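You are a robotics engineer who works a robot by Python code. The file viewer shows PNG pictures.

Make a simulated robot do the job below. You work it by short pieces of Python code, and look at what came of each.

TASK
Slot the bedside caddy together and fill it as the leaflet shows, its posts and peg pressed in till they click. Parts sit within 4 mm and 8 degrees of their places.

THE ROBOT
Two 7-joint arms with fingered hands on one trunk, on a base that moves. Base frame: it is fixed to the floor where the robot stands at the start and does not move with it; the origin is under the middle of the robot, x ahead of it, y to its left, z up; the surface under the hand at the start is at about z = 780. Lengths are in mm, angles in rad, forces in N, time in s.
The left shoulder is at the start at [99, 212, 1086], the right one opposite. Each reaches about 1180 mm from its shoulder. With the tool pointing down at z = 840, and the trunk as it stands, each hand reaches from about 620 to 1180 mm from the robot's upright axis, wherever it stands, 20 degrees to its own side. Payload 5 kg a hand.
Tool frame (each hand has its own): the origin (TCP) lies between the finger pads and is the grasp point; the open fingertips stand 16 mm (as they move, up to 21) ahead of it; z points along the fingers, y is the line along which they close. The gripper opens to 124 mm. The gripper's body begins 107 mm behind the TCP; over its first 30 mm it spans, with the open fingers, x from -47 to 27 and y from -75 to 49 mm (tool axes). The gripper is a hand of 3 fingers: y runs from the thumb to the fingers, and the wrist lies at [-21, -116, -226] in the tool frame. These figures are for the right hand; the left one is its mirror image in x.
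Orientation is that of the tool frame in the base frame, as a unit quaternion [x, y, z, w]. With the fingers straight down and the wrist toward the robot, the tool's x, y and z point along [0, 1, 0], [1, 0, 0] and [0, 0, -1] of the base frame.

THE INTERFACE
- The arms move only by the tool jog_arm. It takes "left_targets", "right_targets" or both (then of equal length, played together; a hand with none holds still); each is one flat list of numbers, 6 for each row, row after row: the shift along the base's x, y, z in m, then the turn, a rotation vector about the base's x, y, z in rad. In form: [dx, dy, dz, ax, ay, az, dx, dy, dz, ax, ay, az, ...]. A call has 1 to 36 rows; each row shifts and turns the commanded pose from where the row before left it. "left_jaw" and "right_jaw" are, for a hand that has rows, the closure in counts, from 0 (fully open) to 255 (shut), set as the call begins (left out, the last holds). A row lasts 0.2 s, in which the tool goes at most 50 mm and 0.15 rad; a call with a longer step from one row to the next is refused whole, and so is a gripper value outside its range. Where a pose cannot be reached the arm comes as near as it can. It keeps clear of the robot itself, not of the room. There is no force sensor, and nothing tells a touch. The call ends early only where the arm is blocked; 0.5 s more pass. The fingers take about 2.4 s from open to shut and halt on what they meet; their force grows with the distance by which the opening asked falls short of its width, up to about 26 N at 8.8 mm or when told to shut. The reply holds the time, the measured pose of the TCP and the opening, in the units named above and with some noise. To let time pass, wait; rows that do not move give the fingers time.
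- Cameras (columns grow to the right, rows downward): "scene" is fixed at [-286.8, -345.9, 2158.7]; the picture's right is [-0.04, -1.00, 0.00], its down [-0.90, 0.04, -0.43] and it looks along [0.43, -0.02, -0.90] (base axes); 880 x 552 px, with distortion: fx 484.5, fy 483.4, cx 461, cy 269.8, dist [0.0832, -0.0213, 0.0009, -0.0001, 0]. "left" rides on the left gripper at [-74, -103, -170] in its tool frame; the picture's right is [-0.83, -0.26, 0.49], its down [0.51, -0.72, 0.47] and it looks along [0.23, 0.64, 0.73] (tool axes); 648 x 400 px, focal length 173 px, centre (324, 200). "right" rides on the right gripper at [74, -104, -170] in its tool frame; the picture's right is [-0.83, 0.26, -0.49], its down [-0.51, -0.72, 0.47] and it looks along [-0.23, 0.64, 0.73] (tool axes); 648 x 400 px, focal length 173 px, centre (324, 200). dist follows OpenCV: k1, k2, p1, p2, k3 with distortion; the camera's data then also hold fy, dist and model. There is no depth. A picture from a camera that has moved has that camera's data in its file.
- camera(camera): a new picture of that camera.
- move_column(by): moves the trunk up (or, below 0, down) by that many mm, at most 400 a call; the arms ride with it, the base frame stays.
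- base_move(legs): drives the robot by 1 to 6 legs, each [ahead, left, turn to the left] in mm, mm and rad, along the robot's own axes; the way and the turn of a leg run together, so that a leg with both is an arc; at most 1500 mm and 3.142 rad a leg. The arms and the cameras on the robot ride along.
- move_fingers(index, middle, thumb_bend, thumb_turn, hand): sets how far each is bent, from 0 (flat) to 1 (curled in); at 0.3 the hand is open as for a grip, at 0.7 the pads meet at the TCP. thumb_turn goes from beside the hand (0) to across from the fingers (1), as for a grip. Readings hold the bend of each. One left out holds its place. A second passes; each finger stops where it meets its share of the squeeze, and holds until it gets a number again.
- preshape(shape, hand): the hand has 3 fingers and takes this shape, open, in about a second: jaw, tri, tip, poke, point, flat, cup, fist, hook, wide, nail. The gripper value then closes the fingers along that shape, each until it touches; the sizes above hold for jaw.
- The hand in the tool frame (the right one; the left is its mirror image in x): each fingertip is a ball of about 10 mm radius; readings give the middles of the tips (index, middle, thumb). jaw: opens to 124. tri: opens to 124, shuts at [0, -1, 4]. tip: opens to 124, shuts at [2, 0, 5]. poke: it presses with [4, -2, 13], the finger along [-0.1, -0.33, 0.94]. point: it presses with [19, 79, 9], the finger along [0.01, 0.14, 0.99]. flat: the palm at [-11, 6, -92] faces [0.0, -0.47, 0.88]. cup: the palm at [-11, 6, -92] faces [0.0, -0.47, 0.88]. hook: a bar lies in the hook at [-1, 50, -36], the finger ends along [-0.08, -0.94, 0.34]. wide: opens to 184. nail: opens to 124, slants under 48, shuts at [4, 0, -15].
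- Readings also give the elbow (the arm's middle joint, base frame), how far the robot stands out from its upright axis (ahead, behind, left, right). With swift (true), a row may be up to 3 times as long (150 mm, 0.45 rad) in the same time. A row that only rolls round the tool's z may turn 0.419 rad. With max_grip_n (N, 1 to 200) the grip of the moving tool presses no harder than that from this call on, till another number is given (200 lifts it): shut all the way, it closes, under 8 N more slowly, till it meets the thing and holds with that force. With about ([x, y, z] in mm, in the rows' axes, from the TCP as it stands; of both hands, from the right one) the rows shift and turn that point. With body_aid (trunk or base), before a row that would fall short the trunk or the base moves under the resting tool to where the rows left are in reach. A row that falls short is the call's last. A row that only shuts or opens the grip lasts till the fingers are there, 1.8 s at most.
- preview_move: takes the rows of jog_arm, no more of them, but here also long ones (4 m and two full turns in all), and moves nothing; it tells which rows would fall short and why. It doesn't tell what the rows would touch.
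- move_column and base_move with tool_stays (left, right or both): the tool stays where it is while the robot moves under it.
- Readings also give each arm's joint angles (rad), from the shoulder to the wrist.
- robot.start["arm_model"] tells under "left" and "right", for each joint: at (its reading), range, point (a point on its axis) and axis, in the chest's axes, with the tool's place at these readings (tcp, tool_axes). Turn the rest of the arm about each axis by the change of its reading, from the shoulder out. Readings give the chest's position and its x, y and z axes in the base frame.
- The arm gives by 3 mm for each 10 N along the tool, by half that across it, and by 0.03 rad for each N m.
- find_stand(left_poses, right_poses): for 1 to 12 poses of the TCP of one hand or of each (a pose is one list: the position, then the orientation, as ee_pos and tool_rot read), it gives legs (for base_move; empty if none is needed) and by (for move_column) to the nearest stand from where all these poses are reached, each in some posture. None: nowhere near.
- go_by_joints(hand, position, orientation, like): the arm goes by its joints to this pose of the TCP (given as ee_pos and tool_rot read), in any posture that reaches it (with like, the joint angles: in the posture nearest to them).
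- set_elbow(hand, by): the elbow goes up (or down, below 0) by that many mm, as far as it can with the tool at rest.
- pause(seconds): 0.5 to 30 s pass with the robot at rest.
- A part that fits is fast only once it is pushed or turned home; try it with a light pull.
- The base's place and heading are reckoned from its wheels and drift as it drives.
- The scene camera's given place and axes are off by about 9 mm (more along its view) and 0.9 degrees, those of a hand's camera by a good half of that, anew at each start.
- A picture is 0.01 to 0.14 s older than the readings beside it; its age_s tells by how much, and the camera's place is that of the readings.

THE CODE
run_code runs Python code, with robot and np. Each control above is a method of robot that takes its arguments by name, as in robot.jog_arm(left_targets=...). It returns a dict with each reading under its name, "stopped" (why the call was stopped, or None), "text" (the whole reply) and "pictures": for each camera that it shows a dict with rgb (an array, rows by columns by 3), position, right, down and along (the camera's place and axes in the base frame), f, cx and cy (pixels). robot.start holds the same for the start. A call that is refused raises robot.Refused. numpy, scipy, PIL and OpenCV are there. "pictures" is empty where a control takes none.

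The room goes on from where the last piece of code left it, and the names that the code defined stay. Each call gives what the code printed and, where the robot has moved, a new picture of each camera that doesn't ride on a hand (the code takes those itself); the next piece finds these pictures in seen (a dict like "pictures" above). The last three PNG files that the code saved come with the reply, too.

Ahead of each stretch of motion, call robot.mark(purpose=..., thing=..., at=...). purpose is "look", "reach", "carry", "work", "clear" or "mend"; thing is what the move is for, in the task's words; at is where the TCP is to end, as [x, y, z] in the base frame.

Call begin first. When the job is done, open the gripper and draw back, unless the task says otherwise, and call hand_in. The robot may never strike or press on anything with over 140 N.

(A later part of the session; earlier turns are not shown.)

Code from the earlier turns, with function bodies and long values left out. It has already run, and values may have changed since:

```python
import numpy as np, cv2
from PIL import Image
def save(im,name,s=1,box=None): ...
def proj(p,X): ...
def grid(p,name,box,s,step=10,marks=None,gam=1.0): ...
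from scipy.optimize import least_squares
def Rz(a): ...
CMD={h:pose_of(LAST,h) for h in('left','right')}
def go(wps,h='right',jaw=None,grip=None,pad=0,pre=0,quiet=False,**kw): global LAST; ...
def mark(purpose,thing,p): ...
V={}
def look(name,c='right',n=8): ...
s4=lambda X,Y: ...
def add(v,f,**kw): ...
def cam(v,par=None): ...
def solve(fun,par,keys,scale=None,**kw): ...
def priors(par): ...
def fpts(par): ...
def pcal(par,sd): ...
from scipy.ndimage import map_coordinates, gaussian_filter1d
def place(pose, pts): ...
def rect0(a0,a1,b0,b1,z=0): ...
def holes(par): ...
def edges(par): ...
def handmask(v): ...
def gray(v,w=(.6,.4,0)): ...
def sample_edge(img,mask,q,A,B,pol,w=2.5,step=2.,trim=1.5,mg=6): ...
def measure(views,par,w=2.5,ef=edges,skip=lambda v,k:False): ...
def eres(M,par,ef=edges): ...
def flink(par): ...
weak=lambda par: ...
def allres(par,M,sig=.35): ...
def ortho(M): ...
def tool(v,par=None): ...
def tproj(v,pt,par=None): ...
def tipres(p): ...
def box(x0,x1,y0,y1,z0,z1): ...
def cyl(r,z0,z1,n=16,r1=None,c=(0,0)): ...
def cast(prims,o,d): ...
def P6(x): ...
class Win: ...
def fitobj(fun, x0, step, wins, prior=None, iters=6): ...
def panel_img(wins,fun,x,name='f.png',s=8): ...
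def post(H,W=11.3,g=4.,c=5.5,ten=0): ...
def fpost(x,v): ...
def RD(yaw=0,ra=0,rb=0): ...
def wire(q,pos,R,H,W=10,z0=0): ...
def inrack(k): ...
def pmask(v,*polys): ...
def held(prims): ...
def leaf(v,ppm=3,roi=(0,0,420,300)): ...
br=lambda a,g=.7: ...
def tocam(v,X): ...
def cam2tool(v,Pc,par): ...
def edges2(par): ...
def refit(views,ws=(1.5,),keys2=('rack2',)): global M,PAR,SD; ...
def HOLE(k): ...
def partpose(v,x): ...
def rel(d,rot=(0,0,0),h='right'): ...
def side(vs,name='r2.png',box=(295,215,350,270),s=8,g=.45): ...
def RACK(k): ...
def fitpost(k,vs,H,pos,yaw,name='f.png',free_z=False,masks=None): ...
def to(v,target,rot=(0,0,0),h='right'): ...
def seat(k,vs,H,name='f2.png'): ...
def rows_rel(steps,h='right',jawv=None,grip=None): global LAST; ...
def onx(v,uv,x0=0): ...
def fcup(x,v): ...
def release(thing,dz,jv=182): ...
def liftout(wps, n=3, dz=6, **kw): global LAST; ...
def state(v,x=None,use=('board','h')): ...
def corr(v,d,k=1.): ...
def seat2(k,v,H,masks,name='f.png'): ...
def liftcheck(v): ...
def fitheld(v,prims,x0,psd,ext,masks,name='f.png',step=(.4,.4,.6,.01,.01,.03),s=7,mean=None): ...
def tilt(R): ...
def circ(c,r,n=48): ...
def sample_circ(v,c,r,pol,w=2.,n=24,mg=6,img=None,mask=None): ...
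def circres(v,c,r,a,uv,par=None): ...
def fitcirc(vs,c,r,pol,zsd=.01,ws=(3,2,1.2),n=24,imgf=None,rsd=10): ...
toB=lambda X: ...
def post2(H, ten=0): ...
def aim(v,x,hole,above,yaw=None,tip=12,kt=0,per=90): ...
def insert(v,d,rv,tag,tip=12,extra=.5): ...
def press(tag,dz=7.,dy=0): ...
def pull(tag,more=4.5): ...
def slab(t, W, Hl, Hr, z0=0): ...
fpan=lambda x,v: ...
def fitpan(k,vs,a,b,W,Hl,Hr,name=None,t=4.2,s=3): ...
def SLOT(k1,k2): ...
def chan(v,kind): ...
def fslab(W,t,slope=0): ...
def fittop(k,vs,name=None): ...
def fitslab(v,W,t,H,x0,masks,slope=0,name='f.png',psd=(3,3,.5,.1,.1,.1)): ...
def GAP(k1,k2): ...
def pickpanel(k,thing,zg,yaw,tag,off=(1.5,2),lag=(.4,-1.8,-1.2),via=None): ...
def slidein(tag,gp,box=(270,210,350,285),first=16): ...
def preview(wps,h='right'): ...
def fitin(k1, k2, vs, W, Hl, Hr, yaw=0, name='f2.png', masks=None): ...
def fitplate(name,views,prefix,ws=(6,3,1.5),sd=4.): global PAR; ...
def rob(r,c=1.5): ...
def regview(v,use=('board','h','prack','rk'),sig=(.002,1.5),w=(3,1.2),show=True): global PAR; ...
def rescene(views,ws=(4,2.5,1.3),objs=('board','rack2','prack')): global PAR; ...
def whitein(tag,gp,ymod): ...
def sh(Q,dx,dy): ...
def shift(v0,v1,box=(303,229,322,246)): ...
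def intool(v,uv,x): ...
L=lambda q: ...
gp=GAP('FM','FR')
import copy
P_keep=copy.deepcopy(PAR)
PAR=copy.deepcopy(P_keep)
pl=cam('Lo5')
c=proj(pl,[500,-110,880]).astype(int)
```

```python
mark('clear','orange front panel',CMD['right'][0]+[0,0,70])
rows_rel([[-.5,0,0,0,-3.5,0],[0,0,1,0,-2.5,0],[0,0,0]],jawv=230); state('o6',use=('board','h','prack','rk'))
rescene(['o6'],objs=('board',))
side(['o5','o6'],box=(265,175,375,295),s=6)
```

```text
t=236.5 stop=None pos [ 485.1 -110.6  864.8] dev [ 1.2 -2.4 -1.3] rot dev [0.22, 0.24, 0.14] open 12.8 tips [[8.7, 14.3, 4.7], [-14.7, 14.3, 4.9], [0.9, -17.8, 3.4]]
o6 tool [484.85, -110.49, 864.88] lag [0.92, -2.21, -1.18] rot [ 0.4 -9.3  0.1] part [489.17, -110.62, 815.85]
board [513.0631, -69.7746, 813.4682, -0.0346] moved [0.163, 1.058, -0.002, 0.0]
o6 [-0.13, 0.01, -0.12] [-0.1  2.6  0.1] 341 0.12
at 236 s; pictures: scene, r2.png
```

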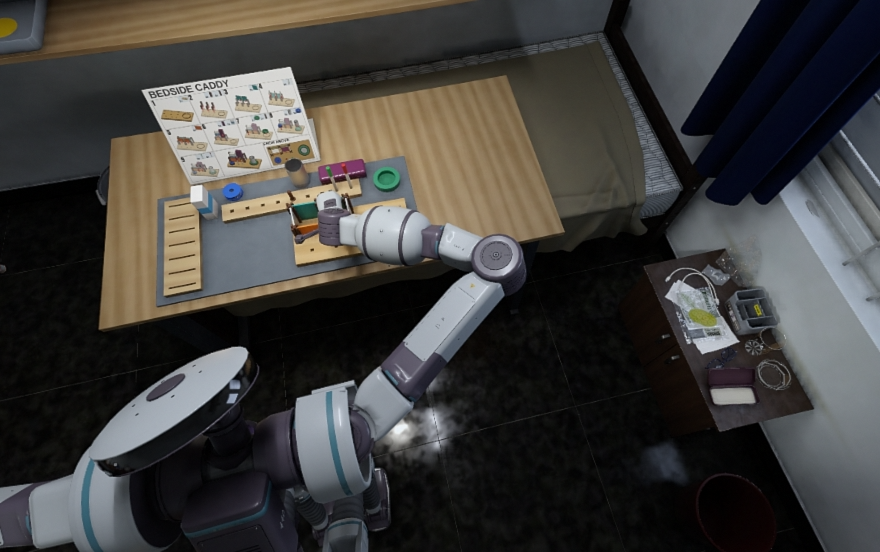

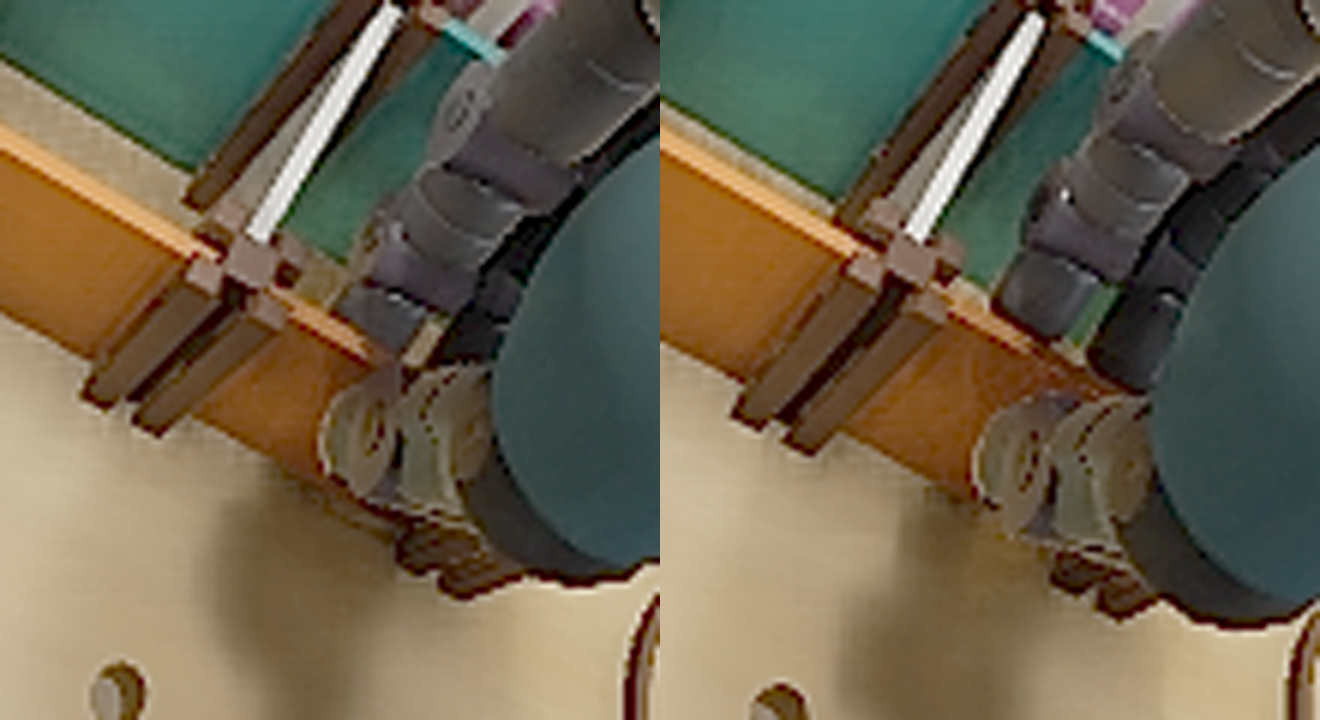

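```python
print([k for k in V])
def crops(vs,c,half,s=5,name='r1.png',g=.6,mk=None,ncol=3):
    T=[]
    for v in vs:
        p=cam(v); u_=proj(p,c); x0,y0=int(u_[0])-half,int(u_[1])-half
        a=np.pad(br(V[v]['rgb'],g),((400,400),(400,400),(0,0)))[y0+400:y0+400+2*half,x0+400:x0+400+2*half]
        a=cv2.resize(a,None,fx=s,fy=s,interpolation=cv2.INTER_CUBIC).copy()
        for m in (mk or []):
            q=(proj(p,m)-[x0,y0]+.5)*s-.5
            if q.ndim==1: cv2.drawMarker(a,tuple(int(round(t)) for t in q),(0,255,255),cv2.MARKER_CROSS,9,1)
            else: cv2.polylines(a,[np.round(q*16).astype(np.int32)],False,(0,255,255),1,cv2.LINE_AA,4)
        cv2.putText(a,f'{v} {x0},{y0}',(4,14),0,.5,(255,255,0),1); T.append(a)
    while len(T)%ncol: T.append(np.zeros_like(T[0]))
    Image.fromarray(np.vstack([np.hstack(T[i:i+ncol]) for i in range(0,len(T),ncol)])).save(name)
crops(['n0','m3','k4','l3','f3','e2','o3','j2','i4'],[707,-153,815],48,s=5)
```

```text
['a1', 'R0', 'L0', 'S0', 'R1', 'L1', 'S1', 'a2', 'b1', 'b2', 'b3', 'S2', 'b4', 'b5', 'c1', 'c2', 'c3', 'c4', 'c5', 'c6', 'c7', 'd1', 'd2', 'd3', 'd4', 'd5', 'd6', 'd7', 'd8', 'e1', 'e2', 'e3', 'e4p', 'e5p', 'e5q', 'f1', 'f2', 'f3', 'f4', 'f5i', 'f5p', 'f5q', 'g1', 'g2', 'g3', 'g4', 'g5i', 'g5p', 'g5q', 'g5r', 'h1', 'h2', 'h3', 'h4', 'h5i', 'h5p', 'h5q', 'i1', 'i2', 'i3', 'i4', 'i5', 'i6', 'i7', 'j1', 'j2', 'j2a', 'j2b', 'j3', 'k0', 'k1', 'k2', 'k3', 'k4', 'k4a', 'k4b', 'k5', 'k6', 'l1', 'l2', 'l3', 'l3a', 'l3b', 'l4', 'l5', 'm1', 'm2', 'm3', 'm3a', 'm3b', 'm4', 'm5', 'n0', 'n1', 'Ln1', 'n2', 'n3', 'n4', 'n4a', 'n4b', 'n5', 'o1', 'o2', 'o3', 'o3a', 'o3b', 'o5', 'Lo5', 'o6']
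at 236 s; pictures: r1.png
```

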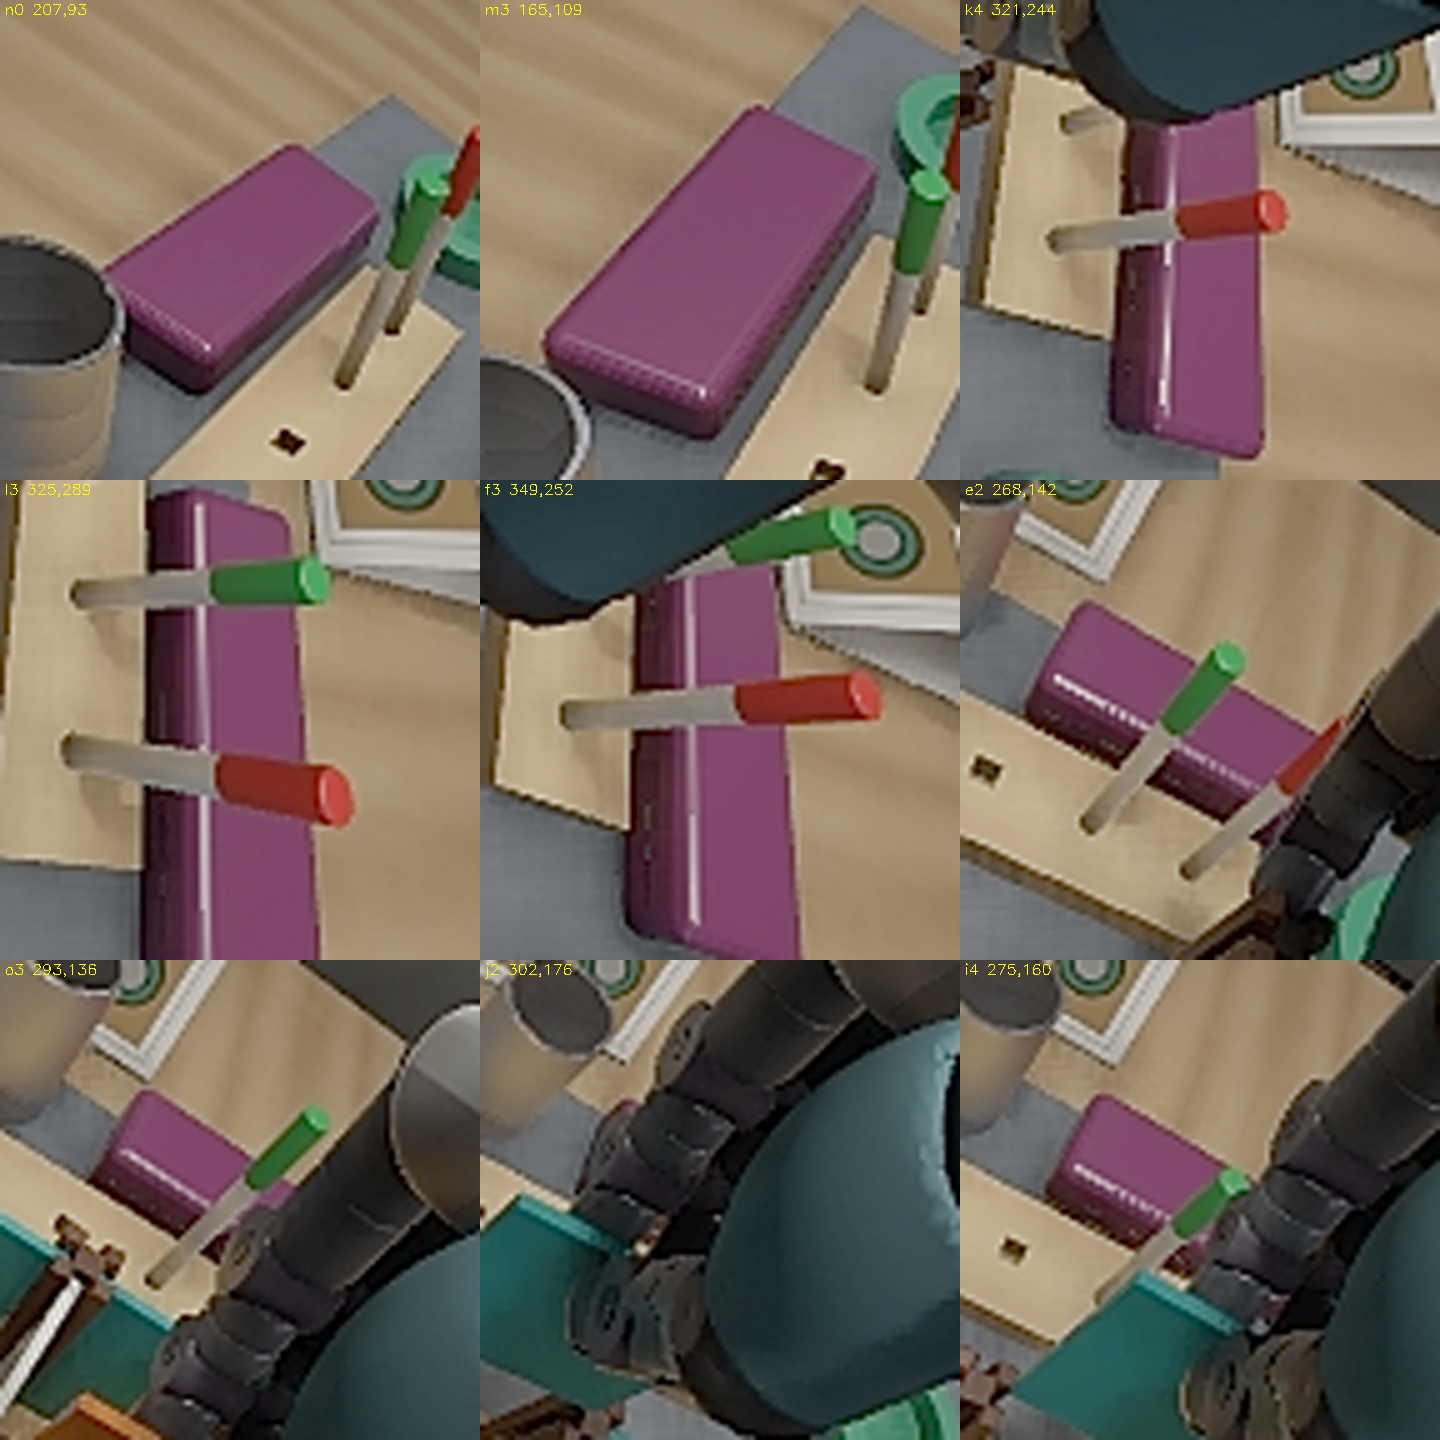

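```python
from scipy.spatial import ConvexHull
def sphpts(n=150):
    i=np.arange(n)+.5; z=1-2*i/n; ph=i*np.pi*(3-5**.5); r=np.sqrt(1-z*z); return np.r_[np.c_[r*np.cos(ph),r*np.sin(ph),z],np.eye(3),-np.eye(3)]
SPH=sphpts(300)
def rbox(dims,r): return np.sign(SPH+1e-9)*(np.array(dims)/2-r)+SPH*r
def rcyl(r,z0,z1,r1=None,n=72):
    a=np.arange(n)*2*np.pi/n; r1=r if r1 is None else r1
    return np.r_[np.c_[r*np.cos(a),r*np.sin(a),np.full(n,z0)],np.c_[r1*np.cos(a),r1*np.sin(a),np.full(n,z1)]]
def siledges(v,pts,ch,w,thr,mask=None,step=1.2):
    p=cam(v); U=proj(p,pts); Hh=U[ConvexHull(U).vertices]; Hn=np.roll(Hh,-1,0); L=np.linalg.norm(Hn-Hh,axis=1); s=np.r_[0,np.cumsum(L)]
    t=np.arange(0,s[-1],step); i=np.searchsorted(s,t,'right')-1; f=((t-s[i])/L[i])[:,None]; Q=Hh[i]*(1-f)+Hn[i]*f; T=(Hn-Hh)[i]/L[i][:,None]; N=np.c_[T[:,1],-T[:,0]]
    I=ch(V[v]['rgb'].astype(float)); o=np.arange(-w-1.5,w+1.51,.25); S=Q[:,None]+o[None,:,None]*N[:,None]
    pr=map_coordinates(I,[S[...,1],S[...,0]],order=1,mode='nearest'); g=-gaussian_filter1d(pr,2,axis=1,order=1)*4
    if thr<0: g=abs(g)
    g[:,:6]=0; g[:,-6:]=0; j=g.argmax(1); k=np.arange(len(j)); ok=(g[k,j]>abs(thr))&(j>6)&(j<len(o)-7)
    j=np.clip(j,1,len(o)-2); den=g[k,j-1]-2*g[k,j]+g[k,j+1]; dj=np.where(abs(den)>1e-9,.5*(g[k,j-1]-g[k,j+1])/np.where(abs(den)>1e-9,den,1),0)
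    E=Q+N*(o[j]+dj*.25)[:,None]; Hh_,W_=I.shape; ok&=(E[:,0]>2)&(E[:,0]<W_-3)&(E[:,1]>2)&(E[:,1]<Hh_-3)
    if mask is not None:
        Ei=np.clip(np.round(E).astype(int),0,[W_-1,Hh_-1]); ok&=mask[Ei[:,1],Ei[:,0]]==0
    return E[ok],N[ok]
def silres(v,pts,E,N):
    U=proj(cam(v),pts); return (E*N).sum(1)-(N@U.T).max(1)
def silfit(vs,model,x0,psd,ch,ws=(4,3,2,1.5),thr=4,masks={},show=None,half=48,s=5,ncol=3,pr=True):
    x=np.array(x0,float); x0=x.copy(); psd=np.array(psd,float)
    for w in ws:
        D={v:siledges(v,model(x,v),ch,w,thr,masks.get(v)) for v in vs}
        f=lambda y:np.concatenate([silres(v,model(y,v),*D[v])/.3 for v in vs]+[(y-x0)/psd])
        n_=sum(len(D[v][0]) for v in vs)
        def ff(y):
            r=f(y); r[:n_]=np.sign(r[:n_])*np.sqrt(2.25*np.log1p(r[:n_]**2/2.25)); return r
        so=least_squares(ff,x,x_scale=np.minimum(psd,1),diff_step=None); x=so.x
    sd=np.sqrt(np.diag(np.linalg.inv(so.jac.T@so.jac)))
    if pr: print('fit',x.round(3).tolist(),'sd',sd.round(2).tolist(),[(v,len(D[v][0]),round(float(np.median(abs(silres(v,model(x,v),*D[v])))*1.48),2)) for v in vs if len(D[v][0])])
    if show:
        T=[]
        for v in vs:
            p=cam(v); U=proj(p,model(x,v)); Hh=U[ConvexHull(U).vertices]; c=(Hh.min(0)+Hh.max(0))/2; x0_,y0_=int(c[0])-half,int(c[1])-half
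            a=np.pad(br(V[v]['rgb'],.6),((600,600),(600,600),(0,0)))[y0_+600:y0_+600+2*half,x0_+600:x0_+600+2*half]; a=cv2.resize(a,None,fx=s,fy=s,interpolation=cv2.INTER_CUBIC).copy()
            cv2.polylines(a,[np.round(((Hh-[x0_,y0_]+.5)*s-.5)*16).astype(np.int32)],True,(0,255,255),1,cv2.LINE_AA,4)
            for e in D[v][0]: cv2.circle(a,tuple(np.round((e-[x0_,y0_]+.5)*s-.5).astype(int).tolist()),1,(255,255,0),-1)
            cv2.putText(a,f'{v} {x0_},{y0_}',(4,14),0,.5,(255,255,0),1); T.append(a)
        nc=min(ncol,len(T))
        while len(T)%nc: T.append(np.zeros_like(T[0]))
        Image.fromarray(np.vstack([np.hstack(T[i:i+nc]) for i in range(0,len(T),nc)])).save(show)
    return x
ZM=790.5
PURP=lambda I:(I[...,0]+I[...,2])/2-I[...,1]
mcase=lambda x,v:(rbox(x[3:6],x[6])+[0,0,x[5]/2])@Rz(np.radians(x[2])).T+[x[0],x[1],ZM]
CASE=silfit(['n0','m3','k4','l3','f3','e2'],mcase,[707,-153,0,55,146,30,6],[10,10,5,10,10,10,3],PURP,show='r1.png',half=56,s=4)
```

```text
fit [706.028, -150.985, -1.318, 45.606, 146.635, 32.514, -1.149] sd [0.08, 0.08, 0.3, 0.92, 0.56, 0.3, 0.29] [('n0', 75, 0.25), ('m3', 118, 0.24), ('k4', 102, 0.47), ('l3', 116, 0.42), ('f3', 119, 0.38), ('e2', 76, 0.43)]
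at 236 s; pictures: r1.png
```

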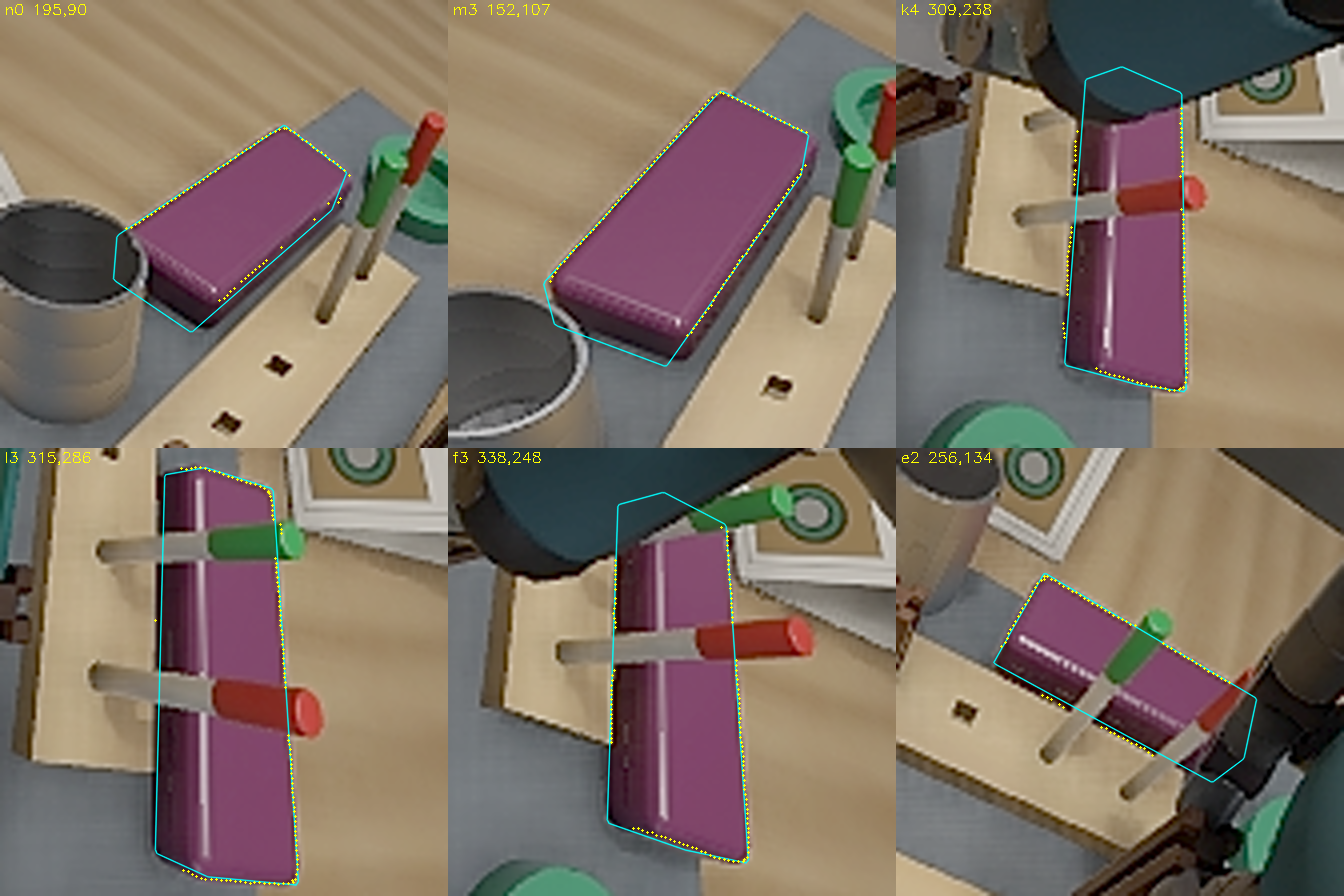

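```python
NG=lambda I:-np.sqrt(I[...,1]+2)*12
def rackmask(v):
    c=place(PAR['rack2'],[[sx*31,sy*218,0] for sx,sy in((1,1),(1,-1),(-1,-1),(-1,1))]); m=np.zeros((400,648),np.uint8)
    Q=np.vstack([np.linspace(c[i],c[(i+1)%4],20) for i in range(4)]); cv2.fillPoly(m,[np.round(proj(cam(v),Q)).astype(np.int32)],1); return cv2.dilate(m,np.ones((3,3),np.uint8))
vs=['n0','m3','m3b','k4','l3','f3','e2','f1','k5']
CASE=silfit(vs,mcase,[703,-152,0,58,146,31,6],[10,10,5,10,10,10,1.5],NG,masks={v:rackmask(v) for v in vs},show='r1.png',half=56,s=4)
```

```text
fit [703.353, -151.519, -0.296, 58.28, 150.684, 36.684, 8.538] sd [0.04, 0.04, 0.02, 0.12, 0.11, 0.11, 0.17] [('n0', 122, 0.17), ('m3', 161, 0.28), ('m3b', 161, 0.33), ('k4', 96, 0.32), ('l3', 137, 0.35), ('f3', 103, 0.33), ('e2', 66, 0.37), ('f1', 169, 0.31), ('k5', 101, 0.2)]
at 236 s; pictures: r1.png
```

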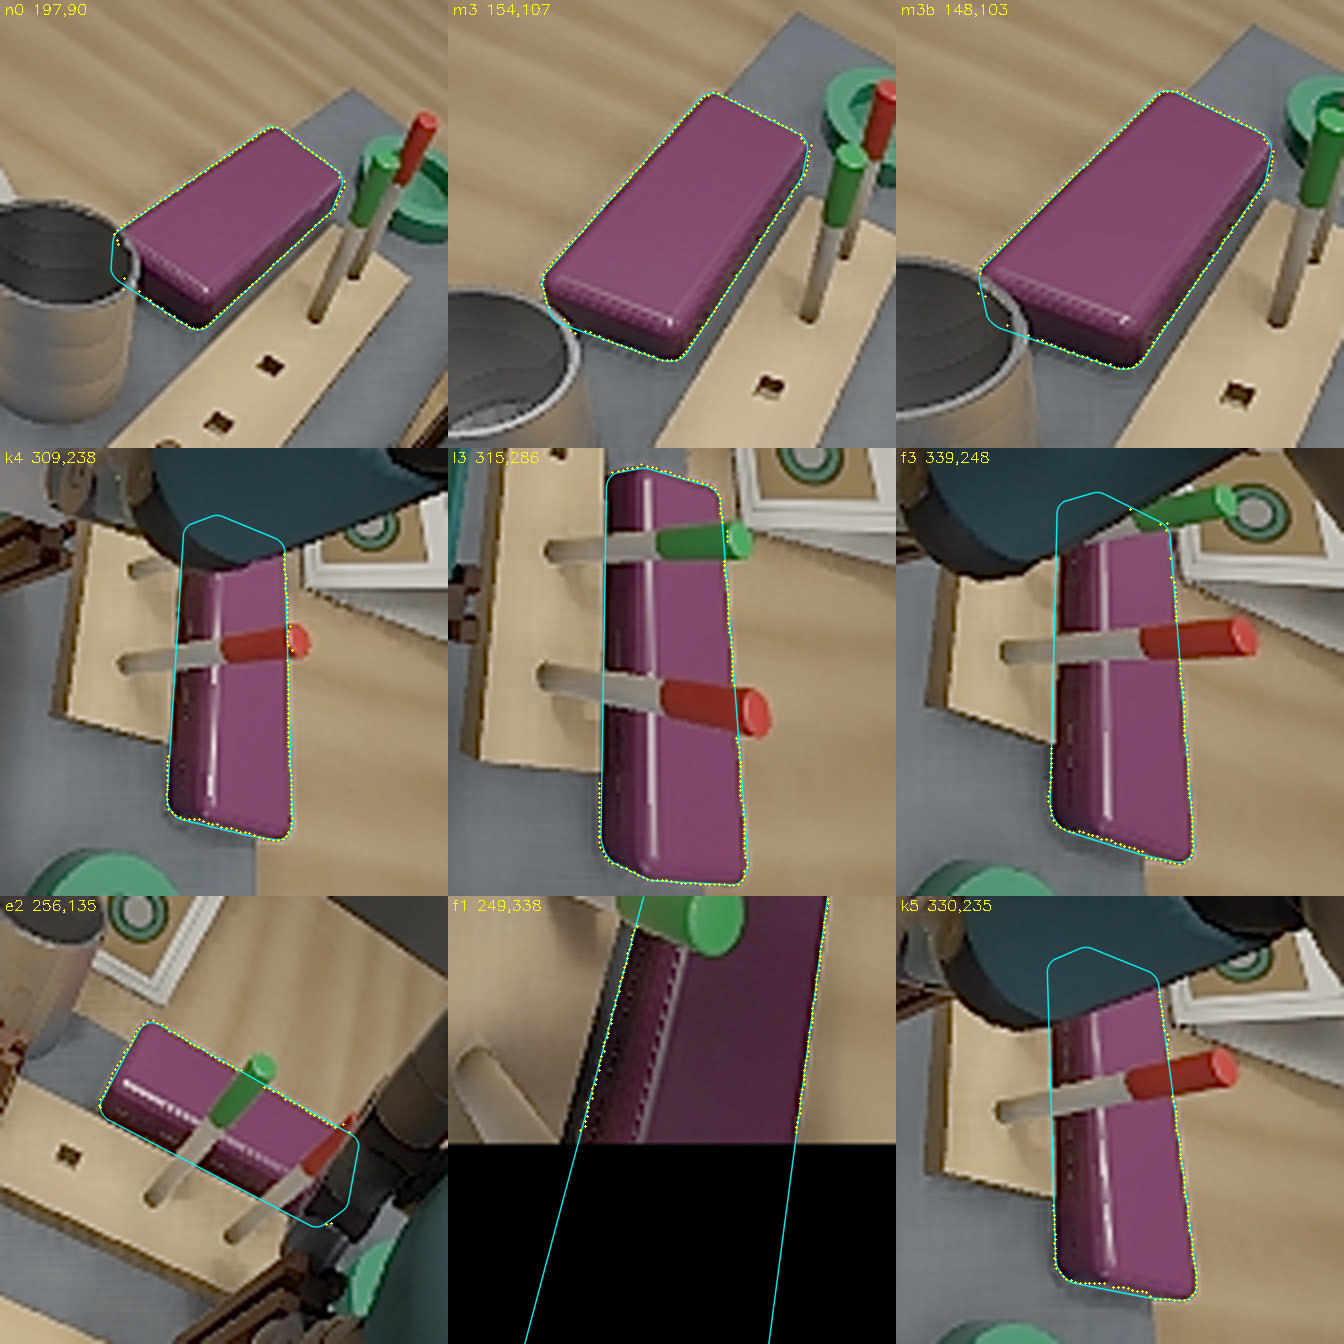

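```python
crops(['n0','m3','k4','l3','f3','k5','f4','e2','o6'],[648,-288,800],48,s=4,name='r1.png')
crops(['n0','m3','a2','h1','b1','c1','g1','d1','i1'],[706,-13,835],48,s=4,name='r2.png')
crops(['a2','b1','c1','R1','k1','l1','i1','j1','m3'],[680,235,840],48,s=4,name='r3.png')
```

```text
at 236 s; pictures: r1.png, r2.png, r3.png
```

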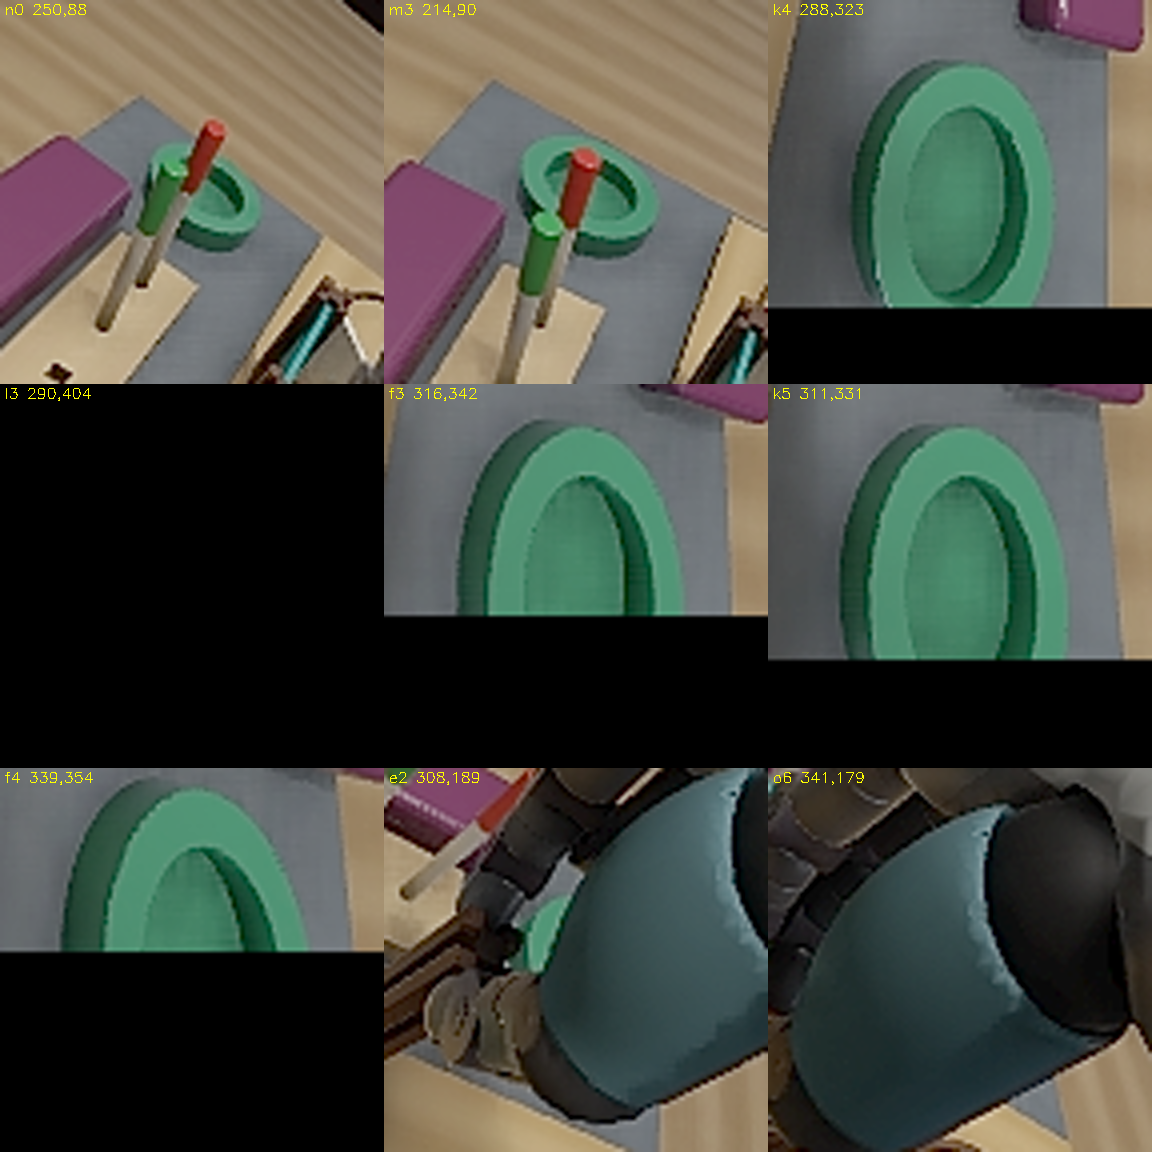

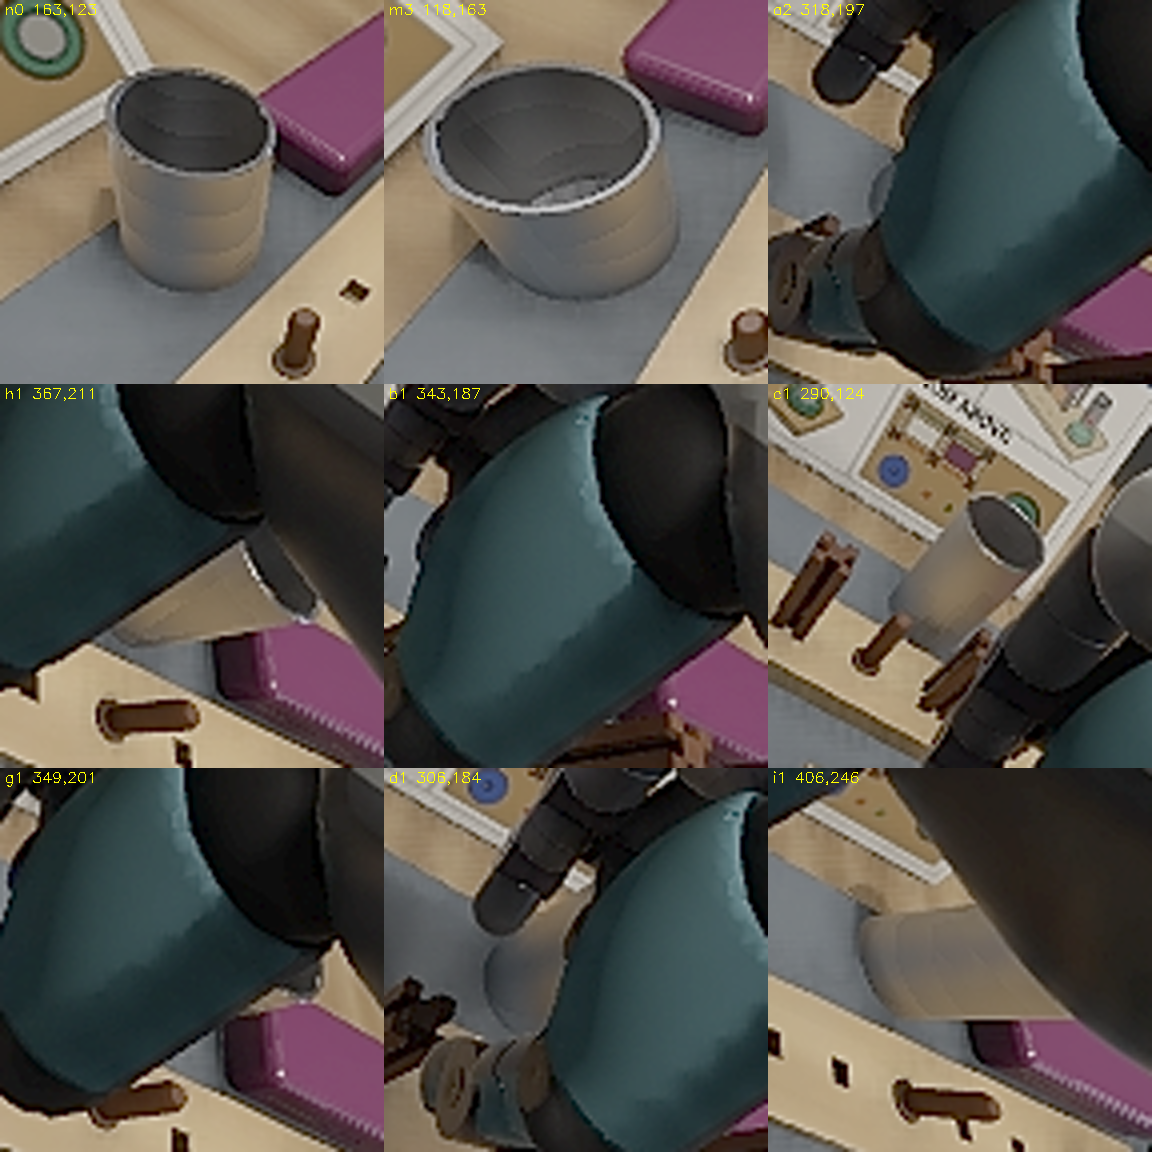

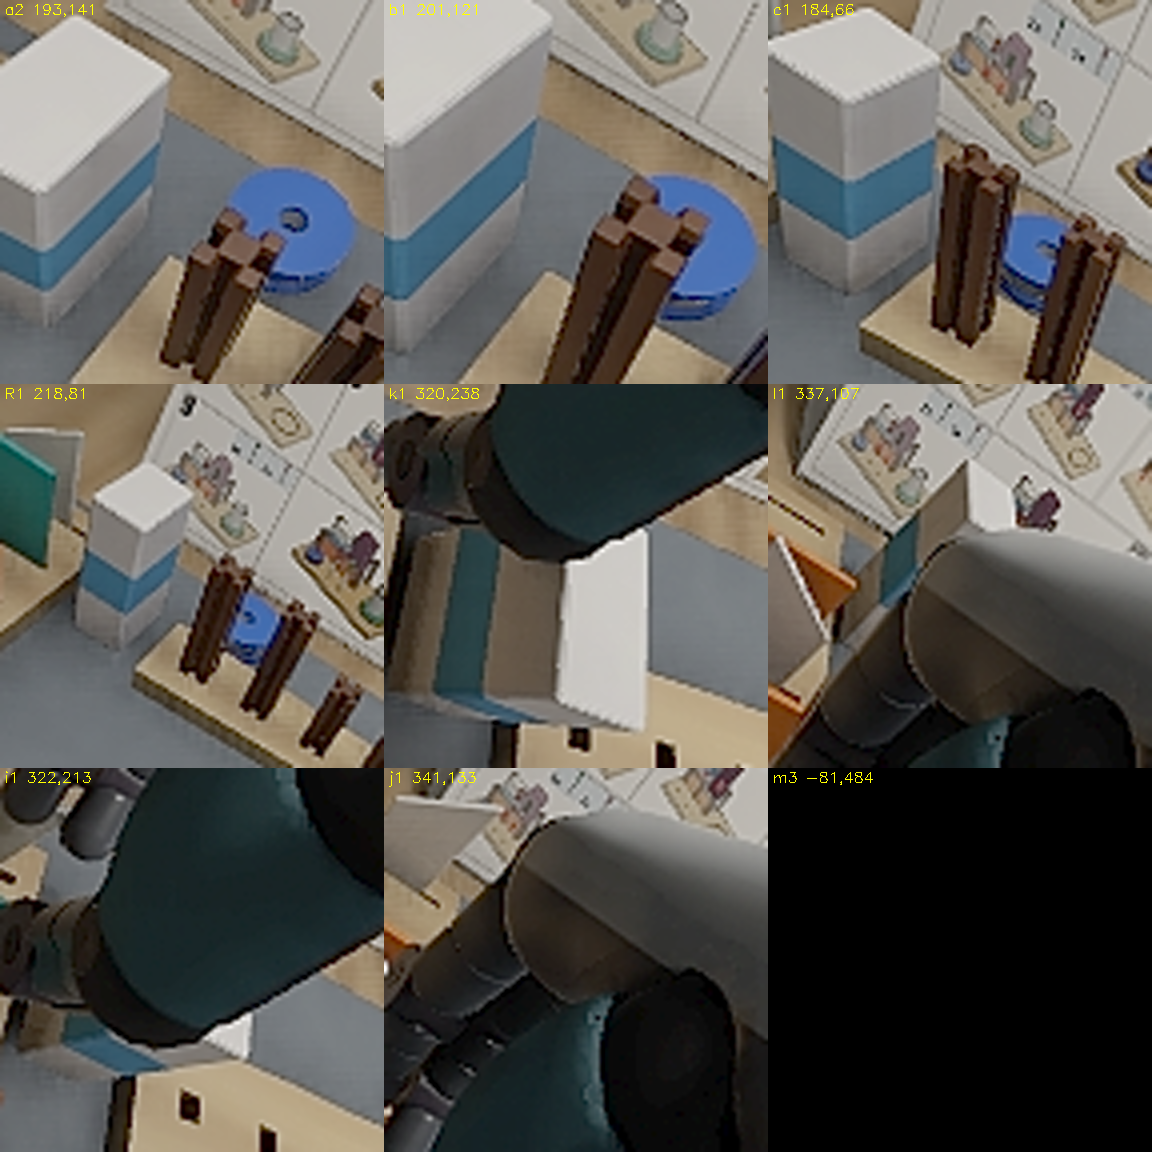

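```python
GRN=lambda I:I[...,1]-I[...,0]
mcyl=lambda x,v:rcyl(x[2],ZM,x[3])+[x[0],x[1],0]
DISH=silfit(['n0','m3','m3b','k4','k5','f3','f4','k4a','m5'],mcyl,[648,-288,43,808],[10,10,5,8],GRN,ws=(5,3,2,1.5),thr=3,show='r1.png',half=48,s=4)
BLU=lambda I:I[...,2]-I[...,0]
REEL=silfit(['a2','b1','c1','d1','g1','h1','n4','n5','c3'],mcyl,[710,201,28,811],[10,10,5,8],BLU,ws=(4,3,2,1.5),thr=6,show='r2.png',half=24,s=8)
LUM=lambda I:np.sqrt(I[...,1]+2)*12
mbox=lambda x,v:(rbox(x[3:6],1.5)+[0,0,x[5]/2])@Rz(np.radians(x[2])).T+[x[0],x[1],ZM]
BOX=silfit(['a2','b1','c1','d1','g1','h1','k1','n4','c3'],mbox,[656.5,270,0,58,32,104],[10,10,5,8,8,8],LUM,ws=(3,2,1.5,1.2),thr=-3,show='r3.png',half=56,s=4)
```

```text
fit [642.713, -287.795, 42.719, 813.876] sd [0.06, 0.06, 0.06, 0.12] [('n0', 55, 0.35), ('m3', 68, 0.51), ('m3b', 59, 0.32), ('k4', 110, 0.21), ('k5', 113, 0.16), ('f3', 96, 0.24), ('f4', 87, 0.47), ('k4a', 115, 0.22), ('m5', 60, 0.43)]
fit [711.248, 201.926, 27.52, 811.013] sd [0.08, 0.05, 0.05, 0.13] [('a2', 63, 0.23), ('b1', 59, 0.23), ('c1', 39, 0.39), ('d1', 83, 0.26), ('g1', 63, 0.25), ('h1', 55, 0.28), ('n4', 67, 0.37), ('n5', 75, 0.36), ('c3', 30, 0.25)]
fit [656.685, 271.102, -0.006, 58.615, 33.237, 104.749] sd [0.03, 0.02, 0.09, 0.05, 0.07, 0.04] [('a2', 166, 0.51), ('b1', 191, 0.56), ('c1', 151, 0.49), ('d1', 182, 0.45), ('g1', 139, 0.44), ('h1', 138, 0.57), ('k1', 134, 0.61), ('n4', 146, 0.39), ('c3', 171, 0.45)]
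at 236 s; pictures: r1.png, r2.png, r3.png
```

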